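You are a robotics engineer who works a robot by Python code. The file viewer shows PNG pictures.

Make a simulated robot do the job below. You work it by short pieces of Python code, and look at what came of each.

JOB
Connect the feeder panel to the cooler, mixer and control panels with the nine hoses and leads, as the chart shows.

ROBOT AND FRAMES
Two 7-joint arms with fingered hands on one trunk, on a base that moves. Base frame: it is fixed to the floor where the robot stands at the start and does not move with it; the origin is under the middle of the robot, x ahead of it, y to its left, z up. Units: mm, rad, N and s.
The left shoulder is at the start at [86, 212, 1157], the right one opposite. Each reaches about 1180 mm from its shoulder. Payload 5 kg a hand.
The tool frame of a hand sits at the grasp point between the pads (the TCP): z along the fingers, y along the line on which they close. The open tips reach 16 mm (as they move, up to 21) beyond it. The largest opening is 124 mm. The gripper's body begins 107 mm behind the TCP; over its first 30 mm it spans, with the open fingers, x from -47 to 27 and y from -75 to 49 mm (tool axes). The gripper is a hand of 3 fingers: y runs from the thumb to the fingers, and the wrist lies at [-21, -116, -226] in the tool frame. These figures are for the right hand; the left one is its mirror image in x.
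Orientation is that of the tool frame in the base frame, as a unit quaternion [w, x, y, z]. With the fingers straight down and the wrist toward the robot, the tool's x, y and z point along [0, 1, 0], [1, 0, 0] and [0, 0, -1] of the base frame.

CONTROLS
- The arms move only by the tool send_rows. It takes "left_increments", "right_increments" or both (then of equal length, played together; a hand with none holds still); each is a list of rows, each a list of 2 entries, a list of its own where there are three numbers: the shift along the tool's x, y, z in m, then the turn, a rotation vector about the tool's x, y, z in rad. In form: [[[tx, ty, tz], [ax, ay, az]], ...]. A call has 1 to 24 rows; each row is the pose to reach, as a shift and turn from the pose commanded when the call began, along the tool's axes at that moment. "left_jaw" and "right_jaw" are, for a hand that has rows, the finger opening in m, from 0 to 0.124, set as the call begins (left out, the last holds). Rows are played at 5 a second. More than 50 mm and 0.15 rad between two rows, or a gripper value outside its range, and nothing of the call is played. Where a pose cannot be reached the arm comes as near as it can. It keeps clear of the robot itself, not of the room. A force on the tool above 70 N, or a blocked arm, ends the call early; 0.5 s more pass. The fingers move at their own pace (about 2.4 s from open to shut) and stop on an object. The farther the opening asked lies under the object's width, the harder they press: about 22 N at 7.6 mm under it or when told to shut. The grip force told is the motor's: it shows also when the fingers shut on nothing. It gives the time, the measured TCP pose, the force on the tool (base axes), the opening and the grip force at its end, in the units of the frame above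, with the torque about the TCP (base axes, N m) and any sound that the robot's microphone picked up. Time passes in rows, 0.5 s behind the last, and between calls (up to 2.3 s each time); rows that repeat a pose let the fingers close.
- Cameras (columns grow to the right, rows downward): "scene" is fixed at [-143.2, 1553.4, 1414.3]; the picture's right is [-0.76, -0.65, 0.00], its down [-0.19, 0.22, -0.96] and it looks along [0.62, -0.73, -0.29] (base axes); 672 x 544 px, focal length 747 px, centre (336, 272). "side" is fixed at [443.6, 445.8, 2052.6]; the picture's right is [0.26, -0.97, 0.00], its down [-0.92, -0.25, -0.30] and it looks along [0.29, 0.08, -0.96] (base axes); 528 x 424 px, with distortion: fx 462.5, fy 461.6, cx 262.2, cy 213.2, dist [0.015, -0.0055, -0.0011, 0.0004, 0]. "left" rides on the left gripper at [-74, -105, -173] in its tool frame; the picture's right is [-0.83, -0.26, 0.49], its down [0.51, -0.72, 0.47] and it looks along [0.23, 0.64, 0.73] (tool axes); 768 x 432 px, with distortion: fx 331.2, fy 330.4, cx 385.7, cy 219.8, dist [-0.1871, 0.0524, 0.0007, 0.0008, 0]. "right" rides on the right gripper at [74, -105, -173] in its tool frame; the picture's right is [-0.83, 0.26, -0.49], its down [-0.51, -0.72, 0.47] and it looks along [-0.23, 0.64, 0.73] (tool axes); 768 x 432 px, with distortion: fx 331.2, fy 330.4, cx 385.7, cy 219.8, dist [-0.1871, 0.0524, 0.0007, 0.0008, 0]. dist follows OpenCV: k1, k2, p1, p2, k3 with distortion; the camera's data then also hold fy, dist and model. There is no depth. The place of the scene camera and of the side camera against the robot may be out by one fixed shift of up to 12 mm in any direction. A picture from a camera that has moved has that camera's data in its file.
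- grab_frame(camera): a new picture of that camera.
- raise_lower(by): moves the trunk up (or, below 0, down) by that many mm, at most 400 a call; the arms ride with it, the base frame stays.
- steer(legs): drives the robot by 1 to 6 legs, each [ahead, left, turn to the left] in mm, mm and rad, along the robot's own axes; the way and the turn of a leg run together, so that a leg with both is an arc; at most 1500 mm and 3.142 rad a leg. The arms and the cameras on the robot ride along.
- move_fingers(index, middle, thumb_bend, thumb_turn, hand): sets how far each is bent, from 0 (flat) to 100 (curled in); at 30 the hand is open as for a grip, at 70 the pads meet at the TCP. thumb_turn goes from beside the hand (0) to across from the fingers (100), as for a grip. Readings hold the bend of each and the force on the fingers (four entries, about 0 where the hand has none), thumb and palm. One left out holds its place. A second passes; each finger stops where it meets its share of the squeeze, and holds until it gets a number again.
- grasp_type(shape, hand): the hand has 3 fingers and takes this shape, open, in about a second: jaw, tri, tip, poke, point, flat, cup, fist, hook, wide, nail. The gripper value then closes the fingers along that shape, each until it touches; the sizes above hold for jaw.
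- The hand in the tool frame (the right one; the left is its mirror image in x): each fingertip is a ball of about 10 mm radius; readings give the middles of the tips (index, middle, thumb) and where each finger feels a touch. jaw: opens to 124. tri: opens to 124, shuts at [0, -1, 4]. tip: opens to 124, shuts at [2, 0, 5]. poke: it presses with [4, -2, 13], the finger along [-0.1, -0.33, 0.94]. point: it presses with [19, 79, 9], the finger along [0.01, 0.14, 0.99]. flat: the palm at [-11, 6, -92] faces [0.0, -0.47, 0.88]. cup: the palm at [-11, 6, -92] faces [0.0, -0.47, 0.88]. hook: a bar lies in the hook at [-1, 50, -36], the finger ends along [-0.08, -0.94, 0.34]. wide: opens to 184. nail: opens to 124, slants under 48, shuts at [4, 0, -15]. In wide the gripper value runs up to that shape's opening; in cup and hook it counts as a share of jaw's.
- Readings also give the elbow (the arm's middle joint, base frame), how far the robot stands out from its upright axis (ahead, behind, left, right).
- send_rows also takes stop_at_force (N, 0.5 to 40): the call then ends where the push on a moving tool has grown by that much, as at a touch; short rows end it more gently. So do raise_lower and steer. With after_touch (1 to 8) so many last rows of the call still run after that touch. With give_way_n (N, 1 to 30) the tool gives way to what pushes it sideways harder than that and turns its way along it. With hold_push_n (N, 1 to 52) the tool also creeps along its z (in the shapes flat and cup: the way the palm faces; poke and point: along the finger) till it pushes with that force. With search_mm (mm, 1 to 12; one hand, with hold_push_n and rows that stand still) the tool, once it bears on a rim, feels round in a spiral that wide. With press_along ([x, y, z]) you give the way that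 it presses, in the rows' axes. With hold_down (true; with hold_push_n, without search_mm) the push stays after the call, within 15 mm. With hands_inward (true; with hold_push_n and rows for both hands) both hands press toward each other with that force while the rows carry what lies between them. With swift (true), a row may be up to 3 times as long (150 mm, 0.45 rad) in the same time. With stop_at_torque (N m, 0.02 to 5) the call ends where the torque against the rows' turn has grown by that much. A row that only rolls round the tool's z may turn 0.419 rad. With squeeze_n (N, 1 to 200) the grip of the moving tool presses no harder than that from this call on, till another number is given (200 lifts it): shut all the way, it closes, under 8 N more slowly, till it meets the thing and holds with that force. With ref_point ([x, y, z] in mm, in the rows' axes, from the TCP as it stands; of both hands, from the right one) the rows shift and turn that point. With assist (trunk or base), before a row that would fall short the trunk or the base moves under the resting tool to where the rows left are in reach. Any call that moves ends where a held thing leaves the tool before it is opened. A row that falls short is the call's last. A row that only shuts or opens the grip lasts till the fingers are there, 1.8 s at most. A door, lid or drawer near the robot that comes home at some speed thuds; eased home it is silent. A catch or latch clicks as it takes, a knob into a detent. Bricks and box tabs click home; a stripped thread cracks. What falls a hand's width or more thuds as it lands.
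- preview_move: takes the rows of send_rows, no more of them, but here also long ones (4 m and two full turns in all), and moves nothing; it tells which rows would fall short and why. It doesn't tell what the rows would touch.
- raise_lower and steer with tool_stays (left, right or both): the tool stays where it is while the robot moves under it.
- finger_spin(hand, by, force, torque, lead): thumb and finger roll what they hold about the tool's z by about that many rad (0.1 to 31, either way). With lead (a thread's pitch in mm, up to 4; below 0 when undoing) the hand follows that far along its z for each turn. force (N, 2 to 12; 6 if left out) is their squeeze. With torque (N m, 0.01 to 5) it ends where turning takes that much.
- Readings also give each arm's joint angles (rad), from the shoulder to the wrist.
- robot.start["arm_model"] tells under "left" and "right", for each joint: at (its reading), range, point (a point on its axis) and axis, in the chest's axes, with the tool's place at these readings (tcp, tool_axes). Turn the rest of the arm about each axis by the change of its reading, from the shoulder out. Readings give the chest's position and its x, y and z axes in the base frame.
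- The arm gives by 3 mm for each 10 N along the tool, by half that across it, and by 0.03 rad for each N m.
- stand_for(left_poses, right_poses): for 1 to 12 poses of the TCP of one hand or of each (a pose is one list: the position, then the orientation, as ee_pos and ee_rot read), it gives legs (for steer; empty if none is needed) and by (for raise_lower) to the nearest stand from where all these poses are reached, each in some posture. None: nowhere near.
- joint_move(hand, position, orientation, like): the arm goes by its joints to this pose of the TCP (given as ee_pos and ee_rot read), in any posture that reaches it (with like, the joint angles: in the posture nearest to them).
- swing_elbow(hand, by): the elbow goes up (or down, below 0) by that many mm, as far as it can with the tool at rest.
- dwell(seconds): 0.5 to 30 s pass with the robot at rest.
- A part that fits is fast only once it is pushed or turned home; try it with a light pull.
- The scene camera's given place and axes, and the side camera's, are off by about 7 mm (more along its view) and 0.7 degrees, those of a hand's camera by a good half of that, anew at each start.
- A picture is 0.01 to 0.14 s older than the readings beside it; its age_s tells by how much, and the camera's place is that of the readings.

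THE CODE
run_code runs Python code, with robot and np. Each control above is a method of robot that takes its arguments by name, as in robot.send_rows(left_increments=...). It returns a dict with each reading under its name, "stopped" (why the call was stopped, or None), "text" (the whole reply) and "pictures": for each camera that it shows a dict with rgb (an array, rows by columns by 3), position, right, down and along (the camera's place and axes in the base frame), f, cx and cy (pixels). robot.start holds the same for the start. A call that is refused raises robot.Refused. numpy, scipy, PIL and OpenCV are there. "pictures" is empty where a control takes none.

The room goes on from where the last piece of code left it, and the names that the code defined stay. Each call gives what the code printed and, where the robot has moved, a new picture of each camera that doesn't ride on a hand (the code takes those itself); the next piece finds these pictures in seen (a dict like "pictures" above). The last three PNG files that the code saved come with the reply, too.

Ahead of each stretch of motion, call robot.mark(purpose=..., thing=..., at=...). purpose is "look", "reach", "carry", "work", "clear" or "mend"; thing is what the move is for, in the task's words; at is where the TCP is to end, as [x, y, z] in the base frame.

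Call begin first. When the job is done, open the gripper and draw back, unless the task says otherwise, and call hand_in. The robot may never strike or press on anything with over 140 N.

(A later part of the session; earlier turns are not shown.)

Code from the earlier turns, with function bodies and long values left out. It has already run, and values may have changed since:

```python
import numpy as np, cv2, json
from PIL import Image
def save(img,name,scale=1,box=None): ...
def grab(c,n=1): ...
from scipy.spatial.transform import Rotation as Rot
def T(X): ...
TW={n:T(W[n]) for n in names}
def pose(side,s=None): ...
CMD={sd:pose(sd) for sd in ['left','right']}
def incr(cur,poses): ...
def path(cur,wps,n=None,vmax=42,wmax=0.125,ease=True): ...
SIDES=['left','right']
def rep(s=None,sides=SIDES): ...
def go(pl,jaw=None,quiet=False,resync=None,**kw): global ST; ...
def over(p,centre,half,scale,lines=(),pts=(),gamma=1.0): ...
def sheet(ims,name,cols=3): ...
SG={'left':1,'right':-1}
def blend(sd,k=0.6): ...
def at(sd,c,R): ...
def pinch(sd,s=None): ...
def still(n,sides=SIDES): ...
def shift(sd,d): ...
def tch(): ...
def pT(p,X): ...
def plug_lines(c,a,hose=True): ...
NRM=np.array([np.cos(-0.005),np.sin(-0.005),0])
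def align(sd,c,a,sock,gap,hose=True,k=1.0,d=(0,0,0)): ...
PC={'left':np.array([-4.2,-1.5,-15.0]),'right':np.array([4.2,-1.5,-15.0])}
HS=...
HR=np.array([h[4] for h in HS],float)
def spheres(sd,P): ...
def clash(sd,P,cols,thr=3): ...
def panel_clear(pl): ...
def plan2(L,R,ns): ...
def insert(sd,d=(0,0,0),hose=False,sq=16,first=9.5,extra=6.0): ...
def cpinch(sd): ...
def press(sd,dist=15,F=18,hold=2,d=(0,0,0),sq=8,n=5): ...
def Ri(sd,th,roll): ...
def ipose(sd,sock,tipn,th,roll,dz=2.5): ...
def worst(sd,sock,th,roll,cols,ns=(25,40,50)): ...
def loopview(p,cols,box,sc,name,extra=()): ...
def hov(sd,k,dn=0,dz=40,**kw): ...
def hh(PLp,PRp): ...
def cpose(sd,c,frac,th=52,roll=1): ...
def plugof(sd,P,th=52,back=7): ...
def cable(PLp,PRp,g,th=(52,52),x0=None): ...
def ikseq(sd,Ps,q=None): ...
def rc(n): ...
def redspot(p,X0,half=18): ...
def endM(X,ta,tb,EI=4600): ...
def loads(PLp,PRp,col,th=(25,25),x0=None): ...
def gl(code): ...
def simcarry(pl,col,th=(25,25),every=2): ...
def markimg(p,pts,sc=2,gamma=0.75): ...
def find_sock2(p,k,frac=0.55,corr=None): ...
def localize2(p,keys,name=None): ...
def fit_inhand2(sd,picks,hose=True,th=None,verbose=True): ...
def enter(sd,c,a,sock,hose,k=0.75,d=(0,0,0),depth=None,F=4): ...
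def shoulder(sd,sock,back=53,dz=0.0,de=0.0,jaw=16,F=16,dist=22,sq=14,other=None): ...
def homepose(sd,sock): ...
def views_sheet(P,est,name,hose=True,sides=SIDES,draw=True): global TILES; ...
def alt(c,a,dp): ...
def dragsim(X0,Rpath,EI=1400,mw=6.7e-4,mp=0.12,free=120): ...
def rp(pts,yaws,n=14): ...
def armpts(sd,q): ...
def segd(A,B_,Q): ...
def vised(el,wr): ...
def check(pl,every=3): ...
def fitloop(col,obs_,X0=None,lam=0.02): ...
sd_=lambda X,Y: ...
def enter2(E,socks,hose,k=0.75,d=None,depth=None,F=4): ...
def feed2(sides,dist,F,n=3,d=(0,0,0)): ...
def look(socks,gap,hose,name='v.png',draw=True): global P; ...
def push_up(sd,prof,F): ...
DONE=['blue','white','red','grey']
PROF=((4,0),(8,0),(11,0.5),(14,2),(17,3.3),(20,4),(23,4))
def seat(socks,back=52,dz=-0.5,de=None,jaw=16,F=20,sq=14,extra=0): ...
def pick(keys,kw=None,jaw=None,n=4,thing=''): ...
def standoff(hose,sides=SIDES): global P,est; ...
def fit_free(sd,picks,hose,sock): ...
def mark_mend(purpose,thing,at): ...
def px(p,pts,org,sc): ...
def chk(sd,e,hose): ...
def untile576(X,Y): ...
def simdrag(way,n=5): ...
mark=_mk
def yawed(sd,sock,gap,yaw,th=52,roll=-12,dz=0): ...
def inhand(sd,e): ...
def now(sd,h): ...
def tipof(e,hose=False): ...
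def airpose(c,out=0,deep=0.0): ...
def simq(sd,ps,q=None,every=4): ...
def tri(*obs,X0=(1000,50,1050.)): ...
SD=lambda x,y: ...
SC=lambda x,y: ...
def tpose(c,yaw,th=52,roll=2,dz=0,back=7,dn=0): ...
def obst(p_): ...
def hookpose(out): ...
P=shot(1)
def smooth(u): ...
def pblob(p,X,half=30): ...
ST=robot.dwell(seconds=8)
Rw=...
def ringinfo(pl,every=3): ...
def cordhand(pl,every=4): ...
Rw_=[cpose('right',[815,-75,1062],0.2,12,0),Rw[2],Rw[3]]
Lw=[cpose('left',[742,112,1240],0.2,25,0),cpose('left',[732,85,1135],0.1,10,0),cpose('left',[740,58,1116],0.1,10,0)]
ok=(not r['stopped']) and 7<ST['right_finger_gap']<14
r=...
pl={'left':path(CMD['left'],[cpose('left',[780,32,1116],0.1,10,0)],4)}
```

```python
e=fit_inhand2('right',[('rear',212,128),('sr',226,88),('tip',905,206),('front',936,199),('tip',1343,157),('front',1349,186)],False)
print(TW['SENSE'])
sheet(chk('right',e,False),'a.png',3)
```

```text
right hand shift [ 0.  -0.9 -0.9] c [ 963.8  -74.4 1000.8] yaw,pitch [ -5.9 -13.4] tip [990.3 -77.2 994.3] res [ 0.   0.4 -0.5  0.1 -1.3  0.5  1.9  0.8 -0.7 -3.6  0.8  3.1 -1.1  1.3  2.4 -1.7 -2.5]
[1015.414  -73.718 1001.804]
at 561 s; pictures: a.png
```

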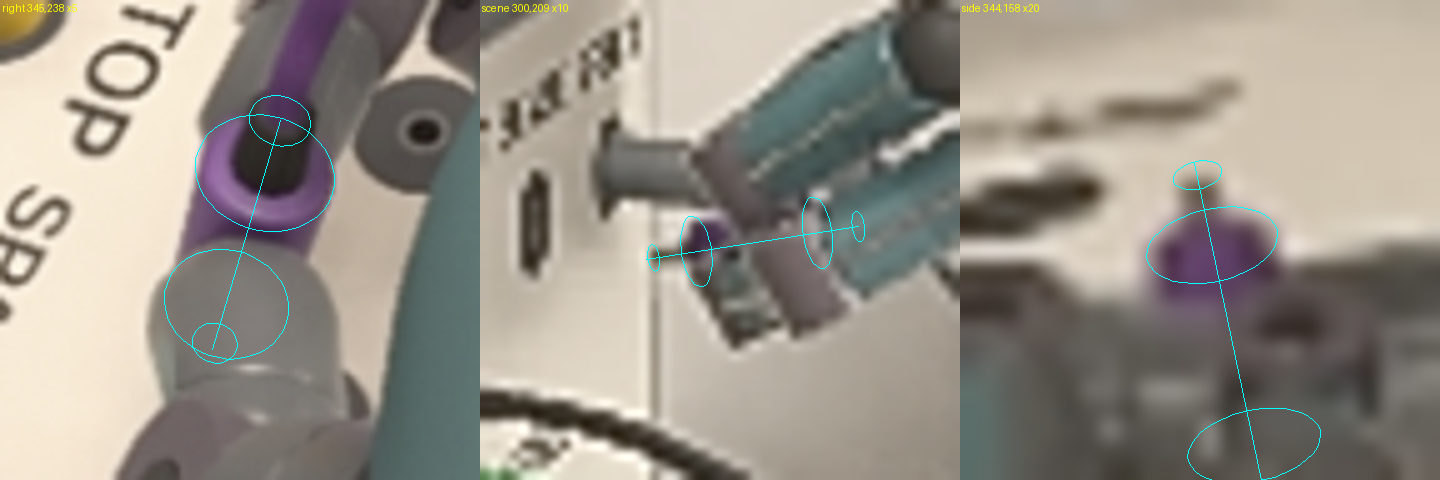

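```python
for k_ in (0.6,0.8,1.0):
    ps=[align('right',e[0],e[1],'SENSE',g_,False,k_) for g_ in [9,4,1,-2,-4.5,-9]]
    print(k_,[clash('right',p_,DONE) for p_ in ps[2:]]); panel_clear({'right':ps})
    print(check({'right':ps}))
r=robot.preview_move(right_increments=incr(CMD['right'],ps)); print(r['text'][:300])
```

```text
0.6 [{}, {}, {}, {}]
{'right': {'panel': 13.0, 'table': 141.7, 'post': 748}}
rows 6 hand-hand 92 vise 241 {'right': ('elbow lowest', [467.0, -307.0, 1399.0], [1.82, 0.8, -2.33, 1.36, 0.66, 0.22, -0.34])} 
True
0.8 [{}, {}, {}, {}]
{'right': {'panel': 13.0, 'table': 139.9, 'post': 750}}
rows 6 hand-hand 94 vise 227 {'right': ('elbow lowest', [458.0, -317.0, 1380.0], [1.77, 0.83, -2.25, 1.36, 0.64, 0.22, -0.41])} 
True
1.0 [{}, {}, {'grey': (-2, 'tIP', 24)}, {'grey': (-1, 'tIP', 24)}]
{'right': {'panel': 12.9, 'table': 138.1, 'post': 751, 'grey': (-1, 'tIP', 24)}}
rows 6 hand-hand 97 vise 213 {'right': ('elbow lowest', [450.0, -324.0, 1363.0], [1.71, 0.86, -2.17, 1.36, 0.62, 0.23, -0.47])} 
True
every row is in reach
right fingertips at the last pose, as now bent (base frame): [[925.0, 358.0, 1000.0], [890.0, 331.0, 1041.0], [938.0, 332.0, 1008.0]]
at 564 s; pictures: scene, side
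```

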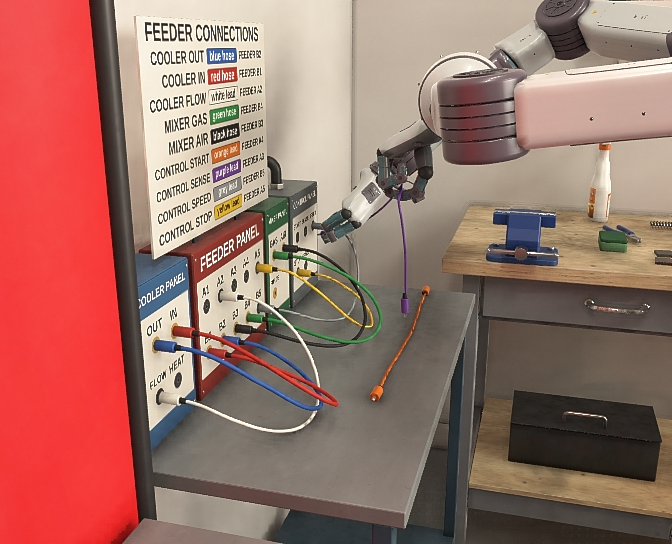

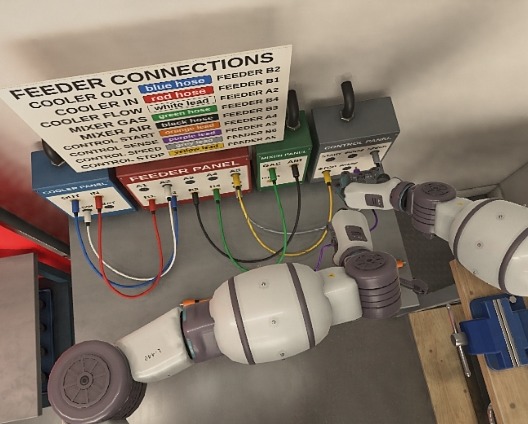

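```python
tg=align('right',e[0],e[1],'SENSE',7,False,0.85)
pl={'right':path(CMD['right'],[tg],4)}; assert check(pl)
mark('work','purple lead plug into CONTROL SENSE',tg[0])
h=inhand('right',e); go(pl); tch(); print(now('right',h),tipof(now('right',h))-TW['SENSE'])
standoff(False,['right'])
```

```text
rows 4 hand-hand 87 vise 224 {'right': ('elbow lowest', [458.0, -317.0, 1376.0], [1.75, 0.88, -2.2, 1.41, 0.64, 0.19, -0.45])} 
t 565.1 stopped: None
  > right joints allow a turn about the tool's z of: [3.142, -0.349]
  > stops so far: 2
right p [ 991.   -72.3 1002.6] err [-0.5 -2.   0.1] [ 0.002  0.005 -0.005] F [-0.1 -0.   0.7] M [-0.03  0.    0.02] gap 8.8 grip 14.9
    tips [[6.8, 13.1, -15.3], [-11.9, -1.9, -70.5], [4.6, -17.3, -16.0]] ff [10.6, 0.1, 0.0, 0.0, 10.6, 0.0] elbow [ 454. -317. 1379.] q [ 1.75  0.88 -2.21  1.41  0.63  0.2  -0.44]
touch None [[5.5, 6.5, -13.9], None, [4.0, -9.1, -16.4]]
(array([ 979.563,  -74.425, 1004.606]), array([ 0.999, -0.023, -0.047])) [-8.388 -1.328  1.52 ]
scene ['HEAT', 'A1', 'A3', 'A4', 'PURGE', 'START', 'SENSE'] shift [ 0.   0.  -0.1] [-0.  0. -0.] res 0.15
side ['HEAT', 'A1', 'A3', 'A4', 'START', 'SENSE'] shift [-0. -0.  0.] [-0. -0.  0.] res 0.11
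left ['HEAT'] shift [-0.2  0.1 -0. ] [-0.002 -0.    -0.001] res 0.03
right ['PURGE', 'SPARE'] shift [ 0.3 -0.5 -0.3] [-0.002 -0.001  0.001] res 0.05
{'right': (array([ 983.137,  -73.787, 1004.745]), array([0.978, 0.077, 0.193]))}
at 568 s; pictures: scene, side, v.png
```

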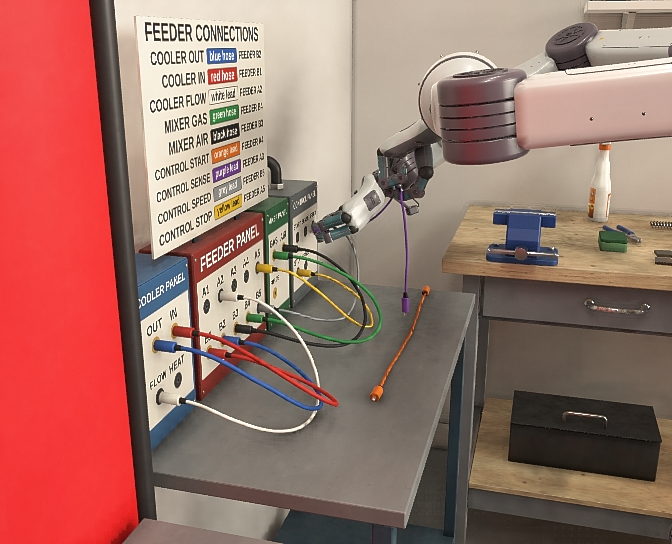

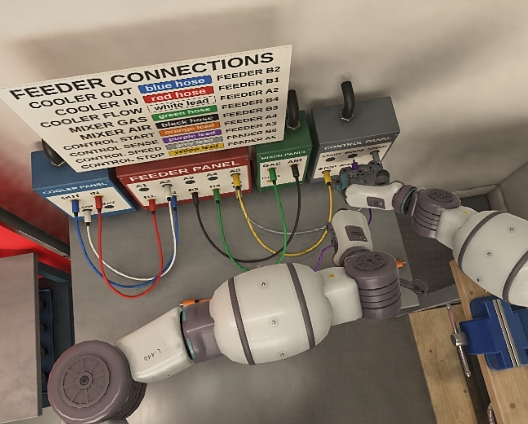

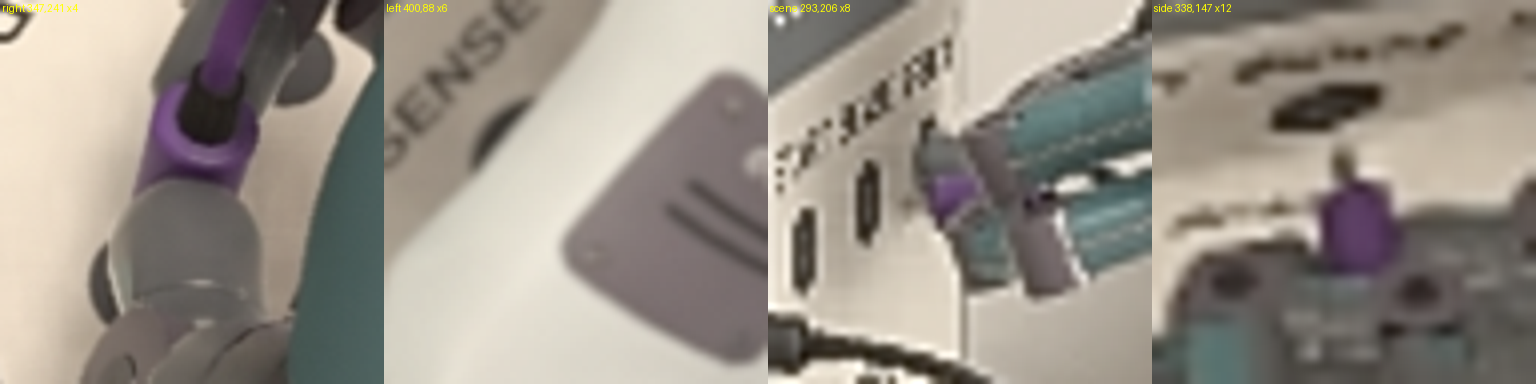

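```python
e=fit_inhand2('right',[('rear',204,125),('sr',217,84),('tip',901,205),('front',932,201),('tip',1341,146),('front',1352,188)],False,th=np.radians(66))
print(tipof(e)-TW['SENSE'])
sheet(chk('right',e,False),'a.png',3)
```

```text
right hand shift [ 0.5 -0.9 -0.2] c [ 980.3  -73.8 1003.4] yaw,pitch [-2.1 -3.2] tip [1007.8  -74.8 1001.9] res [-0.1  0.5 -0.1  0.5 -2.1 -0.6  1.8  1.1 -0.1 -1.7  0.5  2.3 -0.9  1.7  0.5 -1.2 -0.1]
[-7.638 -1.071  0.073]
at 568 s; pictures: a.png
```

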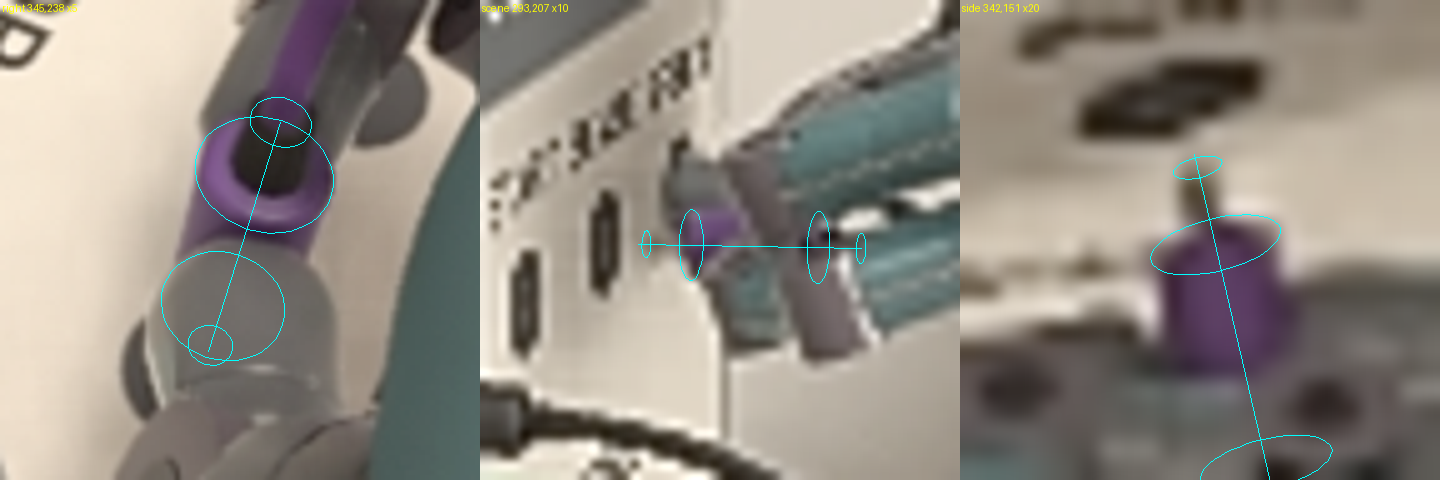

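```python
def enter3(sd,e,sock,gaps=(4,1,-2.2,-4.5),k=0.75,d=(0,0,0),F=4):
    pl={sd:[align(sd,e[0],e[1],sock,g_,False,k,d) for g_ in gaps]}
    p0=pose(sd)[0]; c0=CMD[sd][0]
    r=go(pl,stop_at_force=F,resync=False)
    s=(pose(sd)[0]-p0)@NRM; pn=(pl[sd][-1][0]-c0)@NRM
    if r['stopped']: CMD[sd]=(pl[sd][-1][0]+NRM*(s-pn),pl[sd][-1][1])
    print(sd,'planned',pn.round(1),'went',s.round(1),'touch',ST.get(sd+'_touch'))
    return (not r['stopped']) and T(ST[sd+'_wrist_force'])[0]>-2.8
ok=enter3('right',e,'SENSE'); print(ok)
look({'right':'SENSE'},-4.5,False)
```

```text
t 572.5 stopped: stopped in row 4 (right hand): the force on the tool changed by as much as was asked; the commanded pose now lies on the row's line, as far along as the tool got
  > right joints allow a turn about the tool's z of: [3.142, -0.524]
  > stops so far: 2
  > stopped in row 4 (right hand): the force on the tool changed by as much as was asked; the commanded pose now lies on the row's line, as far along as the tool got
right p [1002.1  -70.6 1001.9] err [-1.4 -0.9  0.2] [ 0.002  0.004 -0.002] F [-0.1 -1.8  1. ] M [-0.02  0.05 -0.04] gap 8.9 grip 14.4
    tips [[6.8, 13.1, -15.3], [-11.9, -1.9, -70.5], [3.9, -16.8, -15.5]] ff [10.3, 0.0, 0.1, 0.1, 12.3, 0.0] elbow [ 462. -312. 1362.] q [ 1.71  0.87 -2.16  1.36  0.62  0.23 -0.47]
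right planned 12.1 went 11.1 touch [[5.6, 6.0, -15.1], None, [2.5, -9.0, -12.4]]
False
at 575 s; pictures: scene, side, v.png
```

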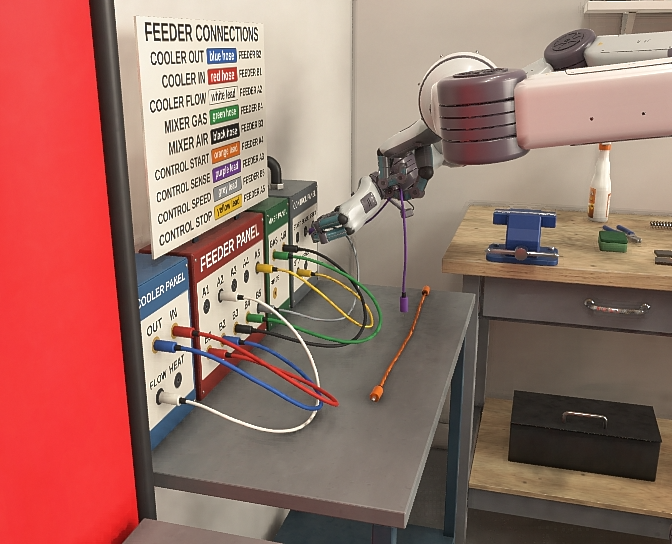

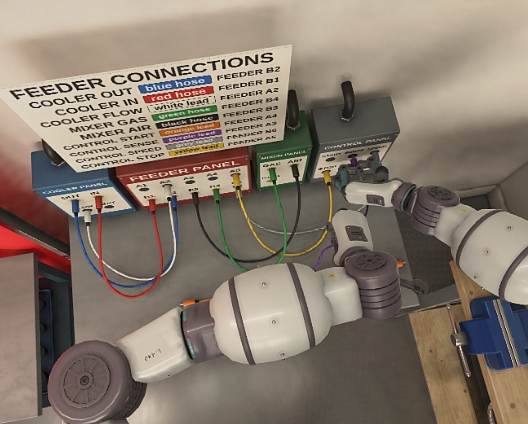

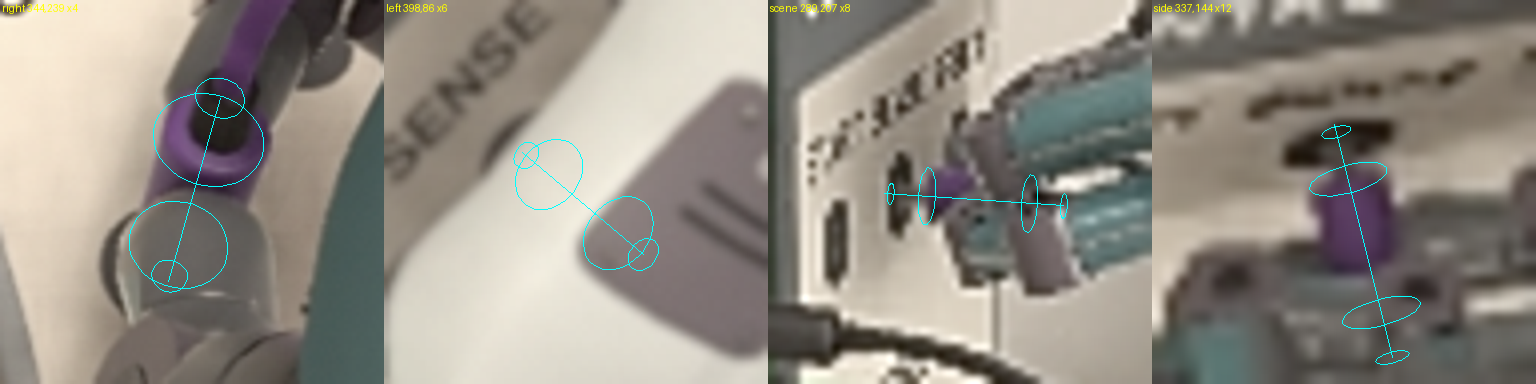

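```python
r=feed2(['right'],6,8,d=(0,-0.6,0.2))
look({'right':'SENSE'},-9,False)
```

```text
t 575.5 stopped: None
  > right joints allow a turn about the tool's z of: [3.142, -0.524]
  > stops so far: 2
right p [1007.5  -71.7 1001.5] err [-1.1 -1.4 -0.4] [ 0.003  0.006 -0.004] F [-3.8 -1.3  1. ] M [-0.    0.02 -0.12] gap 9.0 grip 14.2
    tips [[6.8, 13.1, -15.3], [-11.9, -1.9, -70.5], [3.3, -16.8, -17.0]] ff [11.9, 0.1, 0.0, 0.0, 13.7, 0.0] elbow [ 462. -308. 1366.] q [ 1.71  0.86 -2.17  1.35  0.61  0.24 -0.46]
right moved [ 5.3 -1.1 -0.4] touch [[4.9, 5.5, -13.4], None, [3.0, -9.0, -12.1]]
[]
at 577 s; pictures: scene, side, v.png
```

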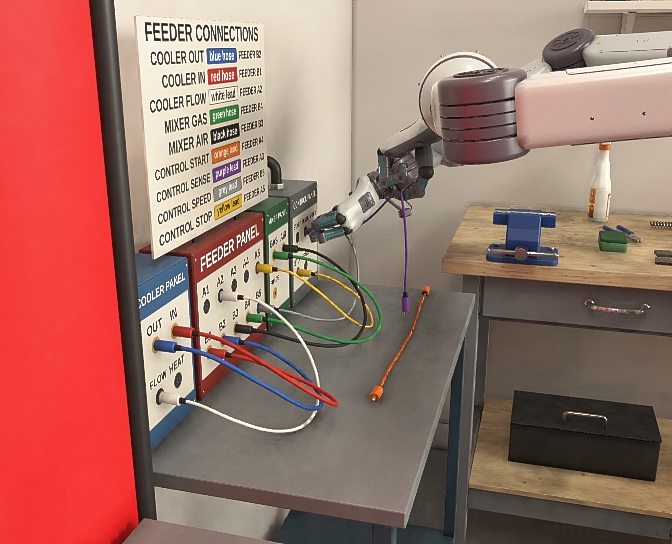

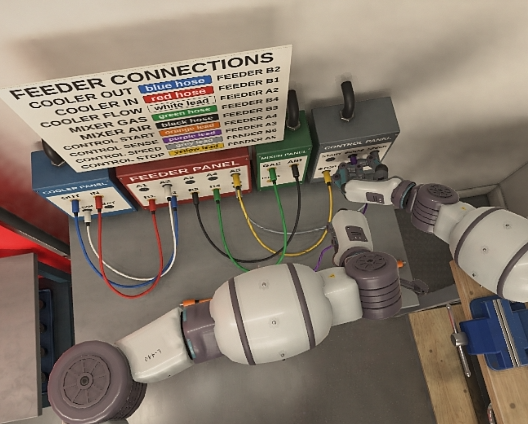

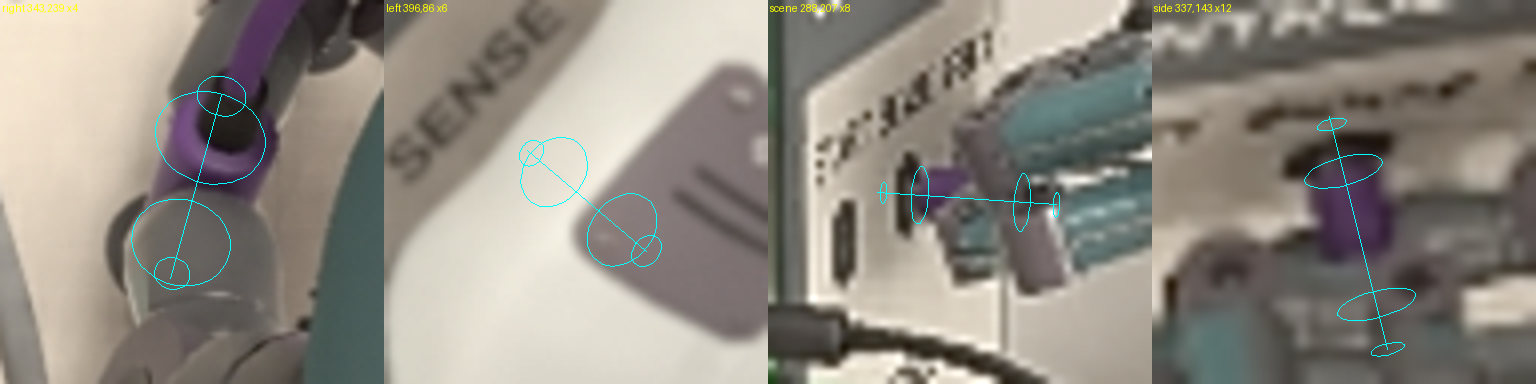

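```python
r=feed2(['right'],7,14,n=4,d=(0,-0.5,-0.6))
look({'right':'SENSE'},-12.5,False)
```

```text
t 578.0 stopped: None
  > right joints allow a turn about the tool's z of: [3.142, -0.524]
  > stops so far: 2
right p [1012.   -71.9 1001.8] err [-3.6 -1.1  0.5] [ 0.003  0.003 -0.003] F [-5.7 -0.5  2.8] M [-0.03  0.   -0.06] gap 9.9 grip 13.7
    tips [[6.8, 13.1, -15.3], [-11.9, -1.9, -70.5], [3.3, -16.8, -17.0]] ff [12.5, 0.0, 0.0, 0.0, 13.5, 0.0] elbow [ 467. -307. 1363.] q [ 1.71  0.85 -2.18  1.33  0.61  0.26 -0.45]
right moved [ 4.5 -0.2  0.3] touch [[3.0, 5.6, -10.3], None, [0.4, -9.2, -10.1]]
[]
at 578 s; pictures: scene, side, v.png
```

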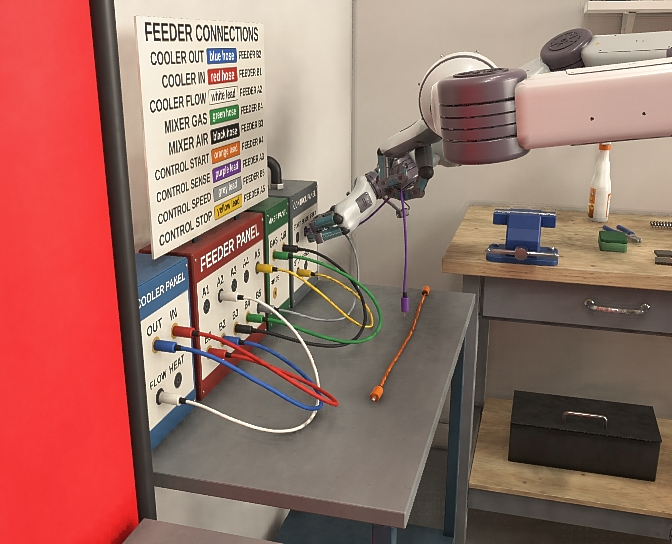

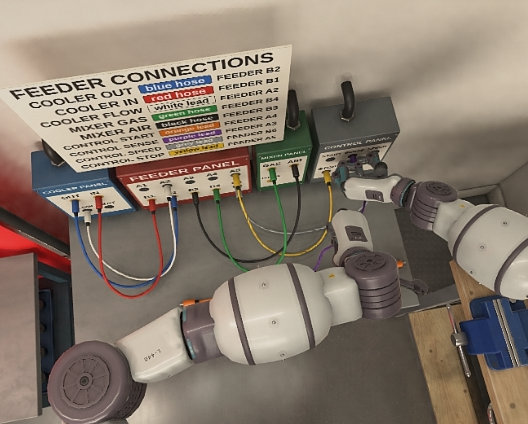

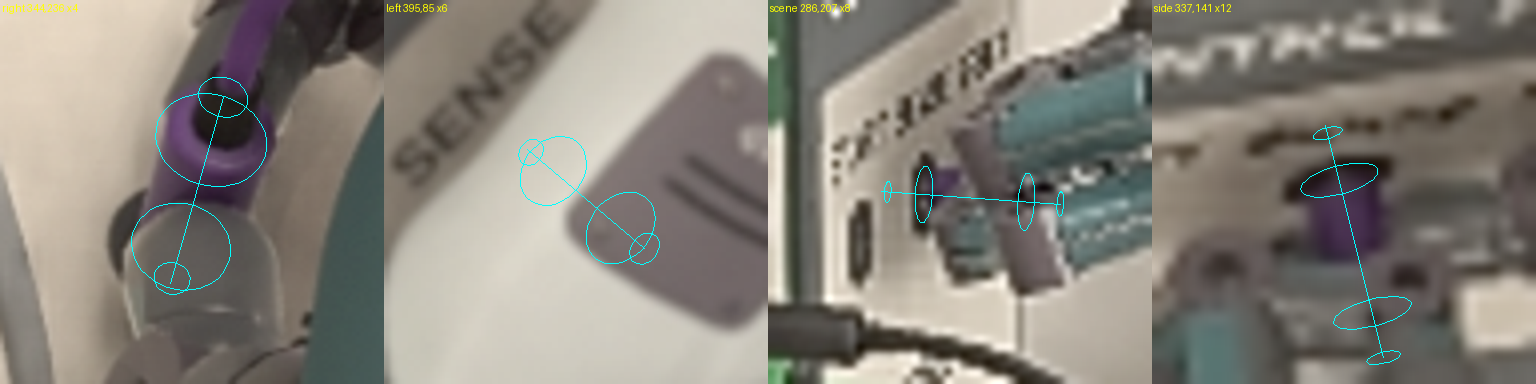

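```python
def seat2(sd,sock,dth=0.0,back=52,dz=-0.5,de=0,jaw=16,F=20,sq=14):
    pm=pinch(sd); d=TW[sock]-NRM*back+[0,0,dz]-pm; d[1]=de; print(sd,'pinch',pm.round(1),'shift',d.round(1))
    c=CMD[sd][0]+CMD[sd][1]@PC[sd]; Rr=lambda f:CMD[sd][1]@Rot.from_rotvec([0,-SG[sd]*dth*f,0]).as_matrix()
    pl={sd:[shift(sd,[-1.5,0,0]),at(sd,c+d*[0.4,1,0.6],Rr(0.3)),at(sd,c+d*[0.8,1,1],Rr(0.7)),at(sd,c+d,Rr(1))]}
    assert check(pl); panel_clear(pl)
    go(pl,jaw=jaw,squeeze_n=sq,quiet=True)
    go(still(2,[sd]),jaw=0,squeeze_n=sq,quiet=True); print(pinch(sd).round(1),pose(sd)[1][:,2].round(2))
    if ST[sd+'_finger_gap']>5.5: print(sd,'fingers not shut',ST[sd+'_finger_gap']); return False
    return push_up(sd,PROF,F)
blend('right',0.8)
print(CMD['right'][1][:,2].round(2),(CMD['right'][1]@Rot.from_rotvec([0,0.2,0]).as_matrix())[:,2].round(2))
ok=seat2('right','SENSE',dth=0.2); print(ok)
look({'right':'SENSE'},-12.5,False)
```

```text
[ 0.92 -0.02 -0.4 ] [ 0.82 -0.05 -0.57]
right pinch [ 996.7  -73.9 1004.3] shift [-33.3   0.   -3. ]
rows 4 hand-hand 91 vise 221 {'right': ('elbow lowest', [465.0, -306.0, 1364.0], [1.92, 0.78, -2.48, 1.4, 0.62, 0.25, -0.19])} 
{'right': {'panel': 8.9, 'table': 135.6, 'post': 751, 'grey': (0, 'tIP', 24)}}
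[ 966.6  -73.2 1000.3] [ 0.82 -0.06 -0.57]
t 583.3 stopped: stopped in row 7 (right hand): the force on the tool changed by as much as was asked; the commanded pose now lies on the row's line, as far along as the tool got
  > right joints allow a turn about the tool's z of: [2.443, -1.571]
  > heard: snap
  > stops so far: 2
  > stopped in row 7 (right hand): the force on the tool changed by as much as was asked; the commanded pose now lies on the row's line, as far along as the tool got
right p [988.8 -72.4 997.5] err [-12.9  -0.   -2.2] [-0.003 -0.006  0.001] F [-6.5 -0.4 -1.5] M [-0.02 -0.04  0.01] gap 0.2 grip 14.3
    tips [[5.5, 7.6, -15.1], [-11.5, -1.9, -71.6], [4.8, -10.9, -17.3]] ff [0.1, 0.1, 0.0, 0.0, 1.8, 0.1] elbow [ 484. -284. 1421.] q [ 1.88  0.78 -2.42  1.36  0.46  0.25 -0.06]
right ['heard: snap'] [ 7.5 -0.6  2.7]
True
at 584 s; pictures: scene, side, v.png
```

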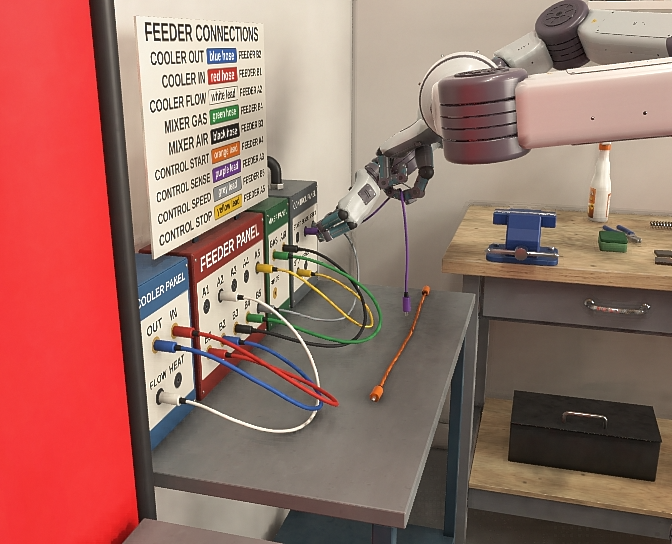

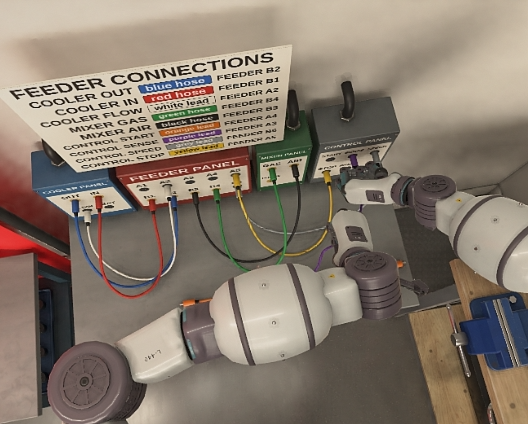

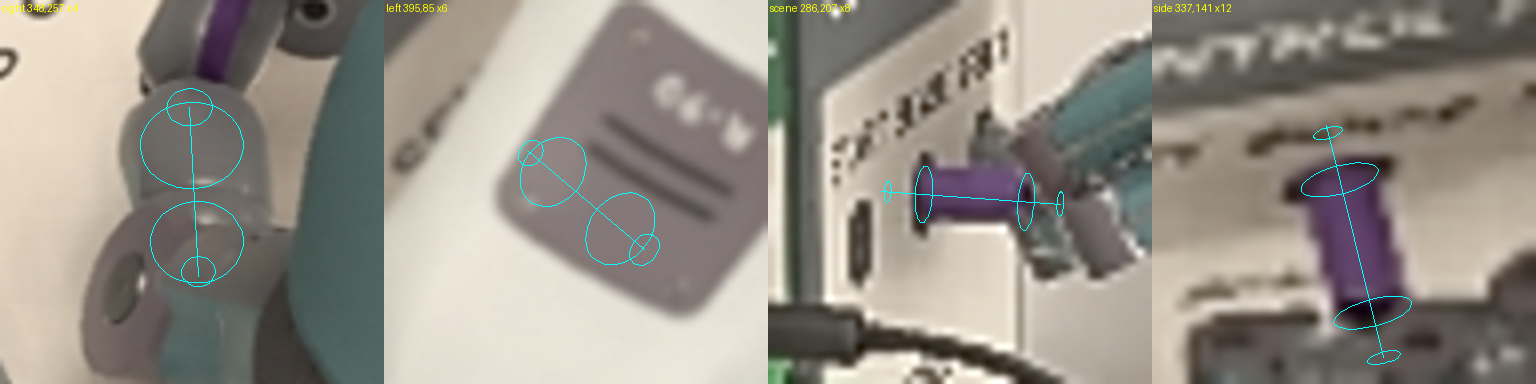

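```python
ps_={c:grab(c) for c in ['left','scene','side']}
X=np.array([787,85,885.]); uv={c:pblob(ps_[c],X,{'scene':25,'side':15,'left':60}[c]) for c in ps_}; print(uv,[pT(ps_[c],X).round() for c in ps_])
print(tri(*[(ps_[c],uv[c]) for c in ['left','scene'] if uv[c] is not None],X0=X),pinch('left'))
sheet([Image.fromarray(ps_['left']['rgb']),Image.fromarray(grab('right')['rgb'])],'c.png',1)
for sd in SIDES: 
    for th_,ro in [(52,-12),(52,-8),(52,-4),(52,0),(47,-8),(47,0)]: print(sd,th_,ro,worst(sd,'A3',th_,ro,DONE))
```

```text
{'left': array([490.815, 365.616]), 'scene': array([406.409, 303.986]), 'side': array([316.615, 267.357])} [array([469., 351.]), array([390., 313.]), array([304., 265.])]
(array([754.5,  66.8, 900.1]), array([-0.4, -0.5,  1.2,  0.4])) [ 778.234   31.544 1116.426]
left 52 -12 {}
left 52 -8 {'white': (0, 'tIP', 22)}
left 52 -4 {'white': (2, 'tIP', 22)}
left 52 0 {'white': (5, 'tIP', 22)}
left 47 -8 {'white': (0, 'tIP', 22)}
left 47 0 {'white': (5, 'tIP', 22)}
right 52 -12 {'white': (5, 'iPIP', 50)}
right 52 -8 {'white': (1, 'iPIP', 50)}
right 52 -4 {'white': (1, 'iDIP', 22)}
right 52 0 {'white': (0, 'iDIP', 22)}
right 47 -8 {'white': (1, 'iDIP', 22)}
right 47 0 {'white': (0, 'iDIP', 22)}
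at 584 s; pictures: c.png
```

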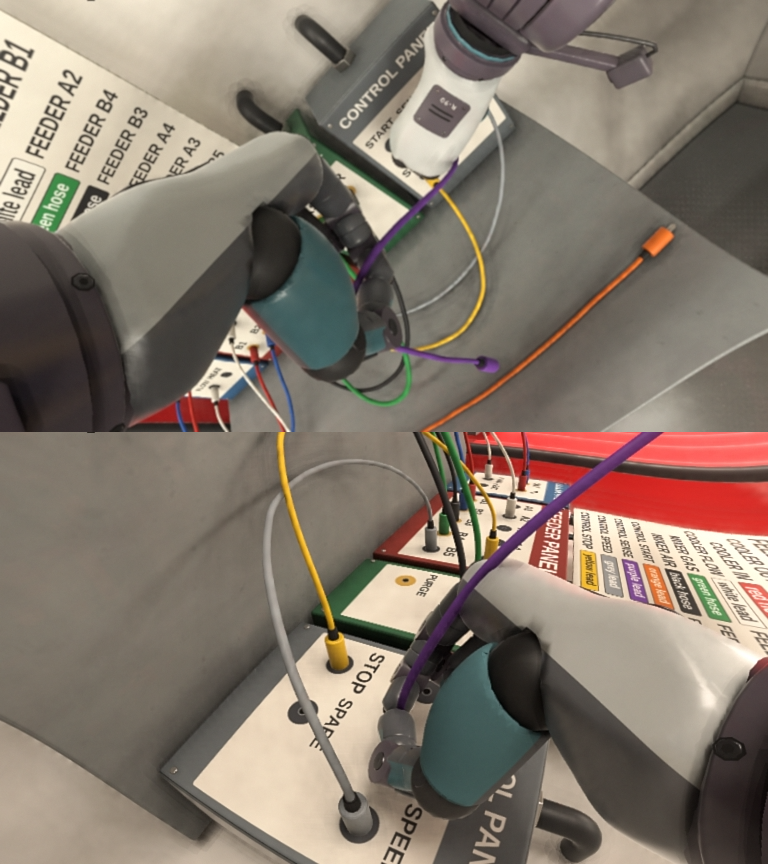

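```python
Tt=np.array([785,40,965.]); ring=Tt-[-24,35,-216]
def cordclear(pl,every=3):
    out=[]; rear=TW['SENSE']-NRM*40
    for i in range(0,len(pl['right']),every):
        p,R=pl['left'][i]; g=p+R@PC['left']; L=np.linalg.norm(g-rear)
        u=np.linspace(0.1,1,18)[:,None]; X=(1-u)**2*rear+2*u*(1-u)*(rear-NRM*L*0.42)+u**2*g
        Y=np.array([g+[-24*min(1,t*3),35*min(1,t*3),-243*t] for t in np.linspace(0.1,1,14)])
        Sp=spheres('right',pl['right'][i]); o=[]
        for Z in (X,Y):
            d=np.linalg.norm(Sp[:,None]-Z[None],axis=2)-HR[:,None]; k=np.unravel_index(d.argmin(),d.shape); o+=[round(d.min()),HS[k[0]][0]]
        out.append(tuple(o))
    print(out)
c0=CMD['right'][0]+CMD['right'][1]@PC['right']; print(c0)
Rw_=[at('right',c0+[-14,0,2],CMD['right'][1]),at('right',c0+[-45,-22,45],cpose('right',[0,0,0],0.85,50,-3)[1]),cpose('right',[790,-130,1040],0.2,12,0),airpose(Tt,out=90),airpose(Tt,out=45)]
Lw=[CMD['left'],CMD['left'],cpose('left',ring+[0,15,0],0.1,10,0),cpose('left',ring,0.1,10,0),cpose('left',ring,0.1,10,0)]
pl=plan2(Lw,Rw_,[3,4,12,11,3]); print(check(pl),[hh(a,b) for a,b in list(zip(pl['left'],pl['right']))[::4]]); cordclear(pl); panel_clear(pl)
simq('right',pl['right'],every=4)
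```

```text
[ 971.676  -73.718 1004.551]
left max step 8.9 0.0
right max step 18.5 0.16
rows 33 hand-hand 25 vise 198 {'left': ('elbow lowest', [592.0, 475.0, 1317.0], [1.63, 0.04, -1.47, 1.49, 0.84, -1.6, 1.17]), 'right': ('elbow lowest', [364.0, -380.0, 1305.0], [1.43, 1.1, -1.88, 2.1, 0.17, -0.99, 2.55])} 
True [(91, 'iPIP', 'palm'), (69, 'iPIP', 'palm'), (57, 'iPIP', 'iMCP'), (30, 'cam', 'wrist'), (28, 'cam', 'wrist'), (54, 'cam', 'wrist'), (118, 'cam', 'wrist'), (126, 'tIP', 'cam'), (101, 'tIP', 'cam')]
[(9, 'iMCP', 139, 'palm'), (4, 'iMCP', 126, 'iMCP'), (32, 'itip', 113, 'iMCP'), (27, 'iDIP', 102, 'iMCP'), (25, 'iPIP', 94, 'iMCP'), (33, 'iPIP', 100, 'iMCP'), (55, 'iPIP', 115, 'iMCP'), (74, 'iPIP', 130, 'iMCP'), (95, 'iPIP', 132, 'ttip'), (115, 'iPIP', 99, 'ttip'), (111, 'iPIP', 70, 'itip')]
{'left': {'panel': 140.5, 'table': 256.4, 'post': 700}, 'right': {'panel': 35.7, 'table': 112.0, 'post': 741}}
   0 [ 1.89  0.79 -2.43  1.39  0.46  0.24 -0.05] 0.0 [ 478. -290. 1425.]
   4 [ 1.95  0.87 -2.42  1.51  0.5   0.12 -0.02] 0.0 [ 451. -316. 1438.]
   8 [ 1.95  1.   -2.29  1.69  0.62 -0.21  0.12] 0.0 [ 406. -355. 1428.]
   12 [ 1.97  1.05 -2.25  1.8   0.79 -0.51  0.31] 0.0 [ 385. -370. 1431.]
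   16 [ 1.98  1.11 -2.22  1.87  0.93 -0.7   0.56] 0.0 [ 364. -384. 1427.]
   20 [ 1.9   1.21 -2.14  1.95  0.83 -0.73  1.  ] 0.0 [ 326. -406. 1401.]
   24 [ 1.63  1.28 -2.    2.07  0.4  -0.75  1.89] 0.0 [ 296. -418. 1355.]
   28 [ 1.43  1.22 -1.9   2.14  0.14 -0.92  2.51] 0.0 [ 315. -407. 1318.]
   32 [ 1.43  1.1  -1.88  2.1   0.17 -0.99  2.55] 0.0 [ 364. -380. 1305.]
at 584 s; pictures: none, as the robot has not moved
```

```python
Tt=np.array([782,58,958.]); ring=Tt-[-24,35,-216]
Ra=cpose('right',[0,0,0],0.85,50,-3)[1]; Rb=airpose(Tt)[1]
from scipy.spatial.transform import Slerp
Rm=Slerp([0,1],Rot.from_matrix([Ra,Rb]))(0.5).as_matrix(); Rm2=cpose('right',[0,0,0],0.2,12,0)[1]
print(Rot.from_matrix(Ra.T@Rb).magnitude(),Rot.from_matrix(Rm.T@Rm2).magnitude())
for f in (0.0,0.4):
    Rmid=Slerp([0,1],Rot.from_matrix([Rm,Rm2]))(f).as_matrix()
    Rw_=[at('right',c0+[-14,0,2],CMD['right'][1]),at('right',c0+[-45,-22,45],Ra),at('right',[800,-120,1025],Rmid),airpose(Tt,out=75),airpose(Tt,out=40)]
    Lw=[CMD['left'],CMD['left'],cpose('left',ring,0.1,10,0),cpose('left',ring,0.1,10,0),cpose('left',ring,0.1,10,0)]
    pl=plan2(Lw,Rw_,[3,4,11,12,2]); print(check(pl),[hh(a,b) for a,b in list(zip(pl['left'],pl['right']))[::4]]); cordclear(pl); panel_clear(pl)
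simq('right',pl['right'],every=4)
```

```text
2.404583556649207 0.4307798217440132
left max step 8.7 0.0
right max step 20.2 0.133
rows 32 hand-hand 57 vise 178 {'left': ('elbow lowest', [592.0, 475.0, 1317.0], [1.62, 0.08, -1.47, 1.53, 0.83, -1.6, 1.18]), 'right': ('elbow lowest', [327.0, -370.0, 1207.0], [0.94, 1.06, -1.31, 2.1, 0.18, -1.07, 2.29])} 
True [(91, 'iPIP', 'palm'), (68, 'iPIP', 'palm'), (57, 'iPIP', 'iMCP'), (70, 'iDIP', 'iMCP'), (106, 'itip', 'iMCP'), (132, 'itip', 'iMCP'), (129, 'tIP', 'cam'), (117, 'tIP', 'cam')]
[(9, 'iMCP', 139, 'palm'), (4, 'iMCP', 126, 'palm'), (32, 'itip', 113, 'iMCP'), (27, 'iDIP', 102, 'iMCP'), (28, 'iPIP', 96, 'iMCP'), (42, 'iPIP', 109, 'iMCP'), (64, 'iPIP', 130, 'iMCP'), (78, 'iPIP', 143, 'iMCP'), (92, 'iPIP', 117, 'ttip'), (106, 'iPIP', 85, 'ttip'), (101, 'iprox', 53, 'itip')]
{'left': {'panel': 143.5, 'table': 256.4, 'post': 701}, 'right': {'panel': 35.7, 'table': 105.0, 'post': 721}}
left max step 8.7 0.0
right max step 20.2 0.136
rows 32 hand-hand 55 vise 189 {'left': ('elbow lowest', [592.0, 475.0, 1317.0], [1.62, 0.08, -1.47, 1.53, 0.83, -1.6, 1.18]), 'right': ('elbow lowest', [353.0, -372.0, 1252.0], [1.18, 1.07, -1.6, 2.1, 0.17, -1.05, 2.43])} 
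True [(91, 'iPIP', 'palm'), (69, 'iPIP', 'palm'), (57, 'iPIP', 'iMCP'), (56, 'cam', 'wrist'), (80, 'cam', 'wrist'), (108, 'cam', 'wrist'), (122, 'tIP', 'cam'), (117, 'tIP', 'cam')]
[(9, 'iMCP', 139, 'palm'), (4, 'iMCP', 126, 'iMCP'), (32, 'itip', 113, 'iMCP'), (26, 'iDIP', 101, 'iMCP'), (24, 'iPIP', 93, 'iMCP'), (34, 'iPIP', 104, 'iMCP'), (57, 'iPIP', 124, 'iMCP'), (73, 'iPIP', 139, 'iMCP'), (90, 'iPIP', 117, 'ttip'), (106, 'iPIP', 85, 'ttip'), (101, 'iprox', 53, 'itip')]
{'left': {'panel': 143.5, 'table': 256.4, 'post': 701}, 'right': {'panel': 35.7, 'table': 105.0, 'post': 721}}
   0 [ 1.89  0.79 -2.43  1.39  0.46  0.24 -0.05] 0.0 [ 478. -290. 1425.]
   4 [ 1.95  0.86 -2.42  1.52  0.5   0.11 -0.02] 0.0 [ 451. -316. 1439.]
   8 [ 1.9   1.02 -2.24  1.69  0.6  -0.18  0.12] 0.0 [ 400. -361. 1416.]
   12 [ 1.76  1.15 -2.02  1.82  0.6  -0.42  0.43] 0.0 [ 354. -392. 1379.]
   16 [ 1.63  1.24 -1.89  1.92  0.57 -0.56  0.83] 0.0 [ 316. -410. 1358.]
   20 [ 1.47  1.29 -1.77  1.99  0.41 -0.64  1.39] 0.0 [ 291. -419. 1336.]
   24 [ 1.27  1.26 -1.66  2.08  0.22 -0.81  2.05] 0.0 [ 292. -414. 1304.]
   28 [ 1.17  1.17 -1.61  2.13  0.15 -0.99  2.42] 0.0 [ 317. -396. 1269.]
at 584 s; pictures: none, as the robot has not moved
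```

```python
Rmid=Slerp([0,1],Rot.from_matrix([Rm,Rm2]))(0.6).as_matrix()
Rw_=[at('right',c0+[-14,0,2],CMD['right'][1]),at('right',c0+[-45,-22,45],Ra),at('right',[800,-125,1025],Rmid),airpose(Tt,out=70),airpose(Tt,out=40)]
Lw=[CMD['left'],CMD['left'],cpose('left',ring,0.1,10,0),cpose('left',ring,0.1,10,0),cpose('left',ring,0.1,10,0)]
pl=plan2(Lw,Rw_,[3,4,10,12,2]); assert check(pl)
mark('clear','purple lead plug at CONTROL SENSE',Rw_[1][0])
r=go({'right':pl['right'][:7]},jaw=30)
sheet([Image.fromarray(grab('left')['rgb']),Image.fromarray(grab('right')['rgb'])],'c.png',1)
```

```text
left max step 9.5 0.0
right max step 18.5 0.139
rows 31 hand-hand 48 vise 194 {'left': ('elbow lowest', [592.0, 475.0, 1317.0], [1.62, 0.08, -1.47, 1.53, 0.83, -1.6, 1.18]), 'right': ('elbow lowest', [362.0, -372.0, 1266.0], [1.25, 1.07, -1.69, 2.1, 0.17, -1.04, 2.47])} 
t 585.8 stopped: None
  > right joints allow a turn about the tool's z of: [2.094, 0.0]
  > stops so far: 2
right p [ 945.4  -99.4 1040.5] err [ 4.7 -1.5 -2.6] [-0.002 -0.002 -0.004] F [-0.2 -0.5  0.3] M [ 0.05  0.02 -0.02] gap 30.6 grip 0.1
    tips [[3.9, 25.2, -15.4], [-11.7, -5.1, -57.5], [2.7, -25.5, -15.7]] ff [0.0, 0.1, 0.0, 0.0, 0.0, 0.1] elbow [ 429. -336. 1436.] q [ 1.96  0.93 -2.36  1.6   0.56 -0.04  0.06]
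at 586 s; pictures: scene, side, c.png
```

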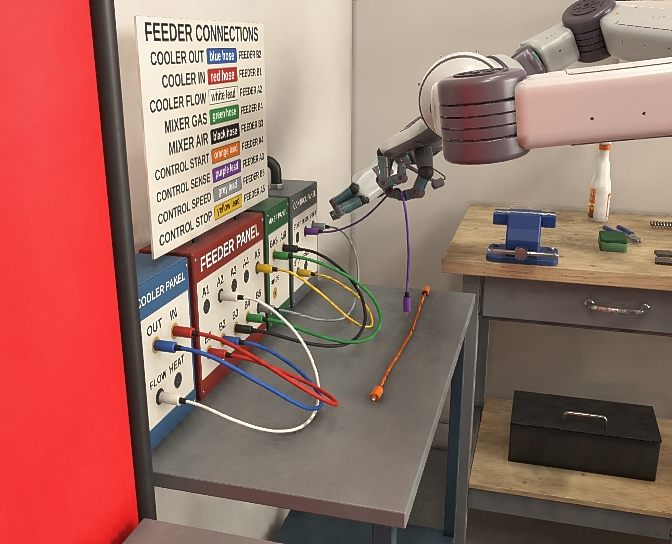

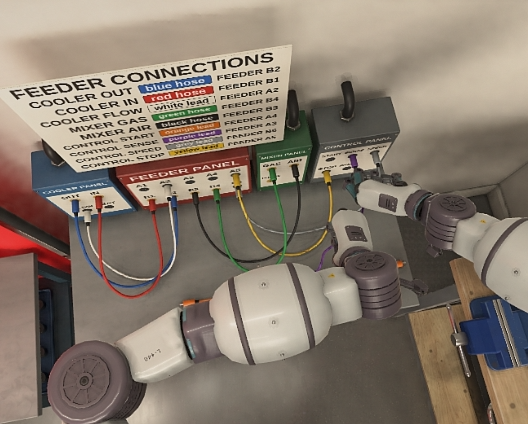

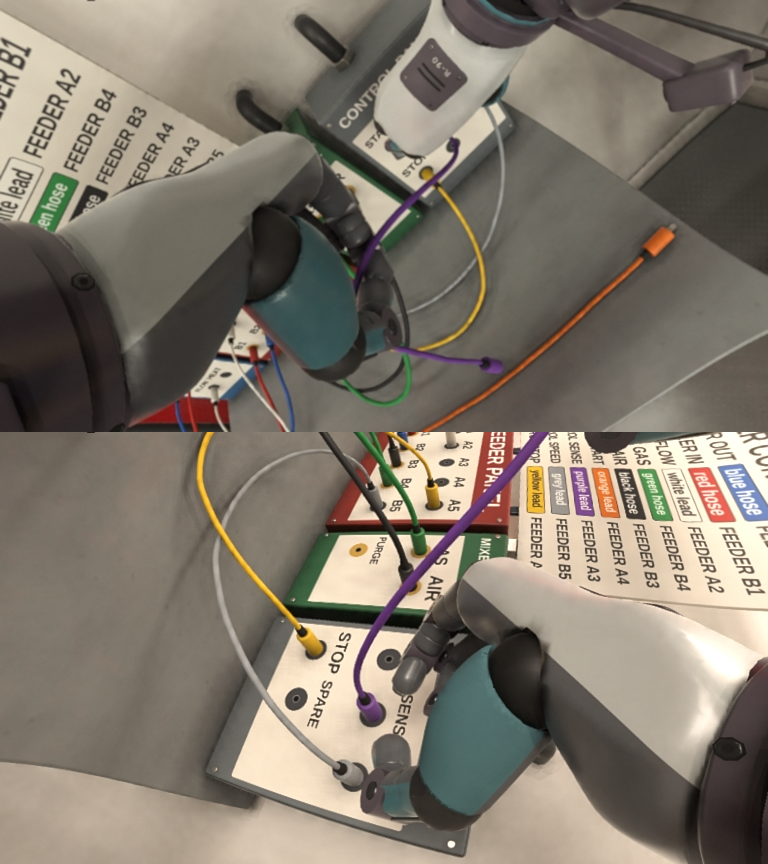

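```python
blend('right',0.9)
pl2={sd:pl[sd][7:] for sd in pl}; assert check(pl2)
mark('reach','purple lead plug',airpose(Tt)[0])
r=go(pl2)
ps_={c:grab(c) for c in ['left','right','scene']}
pr=pose('right'); tp=[pr[0]+pr[1]@np.array(t_) for t_ in ST['right_fingertips']]; L_=plug_lines(Tt,[0,0,-1],False)+[np.array([tp[0],tp[2]])]
sheet([over(ps_['right'],Tt,80,3,L_,tp,0.8),over(ps_['scene'],Tt,40,6,L_,tp,0.8),over(ps_['left'],Tt,60,4,L_,tp,0.8)],'a.png',3)
```

```text
rows 24 hand-hand 48 vise 194 {'left': ('elbow lowest', [594.0, 475.0, 1318.0], [1.62, 0.08, -1.47, 1.54, 0.83, -1.6, 1.18]), 'right': ('elbow lowest', [363.0, -372.0, 1268.0], [1.26, 1.07, -1.7, 2.1, 0.17, -1.04, 2.48])} 
t 592.6 stopped: None
  > left joints allow a turn about the tool's z of: [2.618, -1.571]
  > right joints allow a turn about the tool's z of: [1.396, -1.222]
  > stops so far: 2
left p [ 806.9   28.8 1159.8] err [-1.6 -0.6 -0.2] [0.004 0.004 0.002] F [ 1.3 -0.2 -1.4] M [0.07 0.02 0.01] gap 0.0 grip 14.3
    tips [[-6.7, 3.8, -15.4], [12.4, -2.9, -71.7], [-1.6, -9.4, -17.0]] ff [0.0, 0.1, 0.0, 0.0, 0.0, 0.0] elbow [ 598.  460. 1344.] q [ 1.62  0.08 -1.47  1.54  0.83 -1.61  1.18]
right p [763.3  31.5 950.7] err [2.2 0.4 0.1] [-0.002 -0.004  0.008] F [ 0.5  0.6 -1. ] M [ 0.01 -0.03  0.02] gap 30.6 grip 0.0
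    tips [[3.9, 25.2, -15.4], [-11.7, -5.1, -57.5], [2.7, -25.5, -15.7]] ff [0.0, 0.0, 0.0, 0.1, 0.0, 0.1] elbow [ 361. -372. 1273.] q [ 1.29  1.08 -1.73  2.1   0.16 -1.03  2.49]
at 593 s; pictures: scene, side, a.png
```

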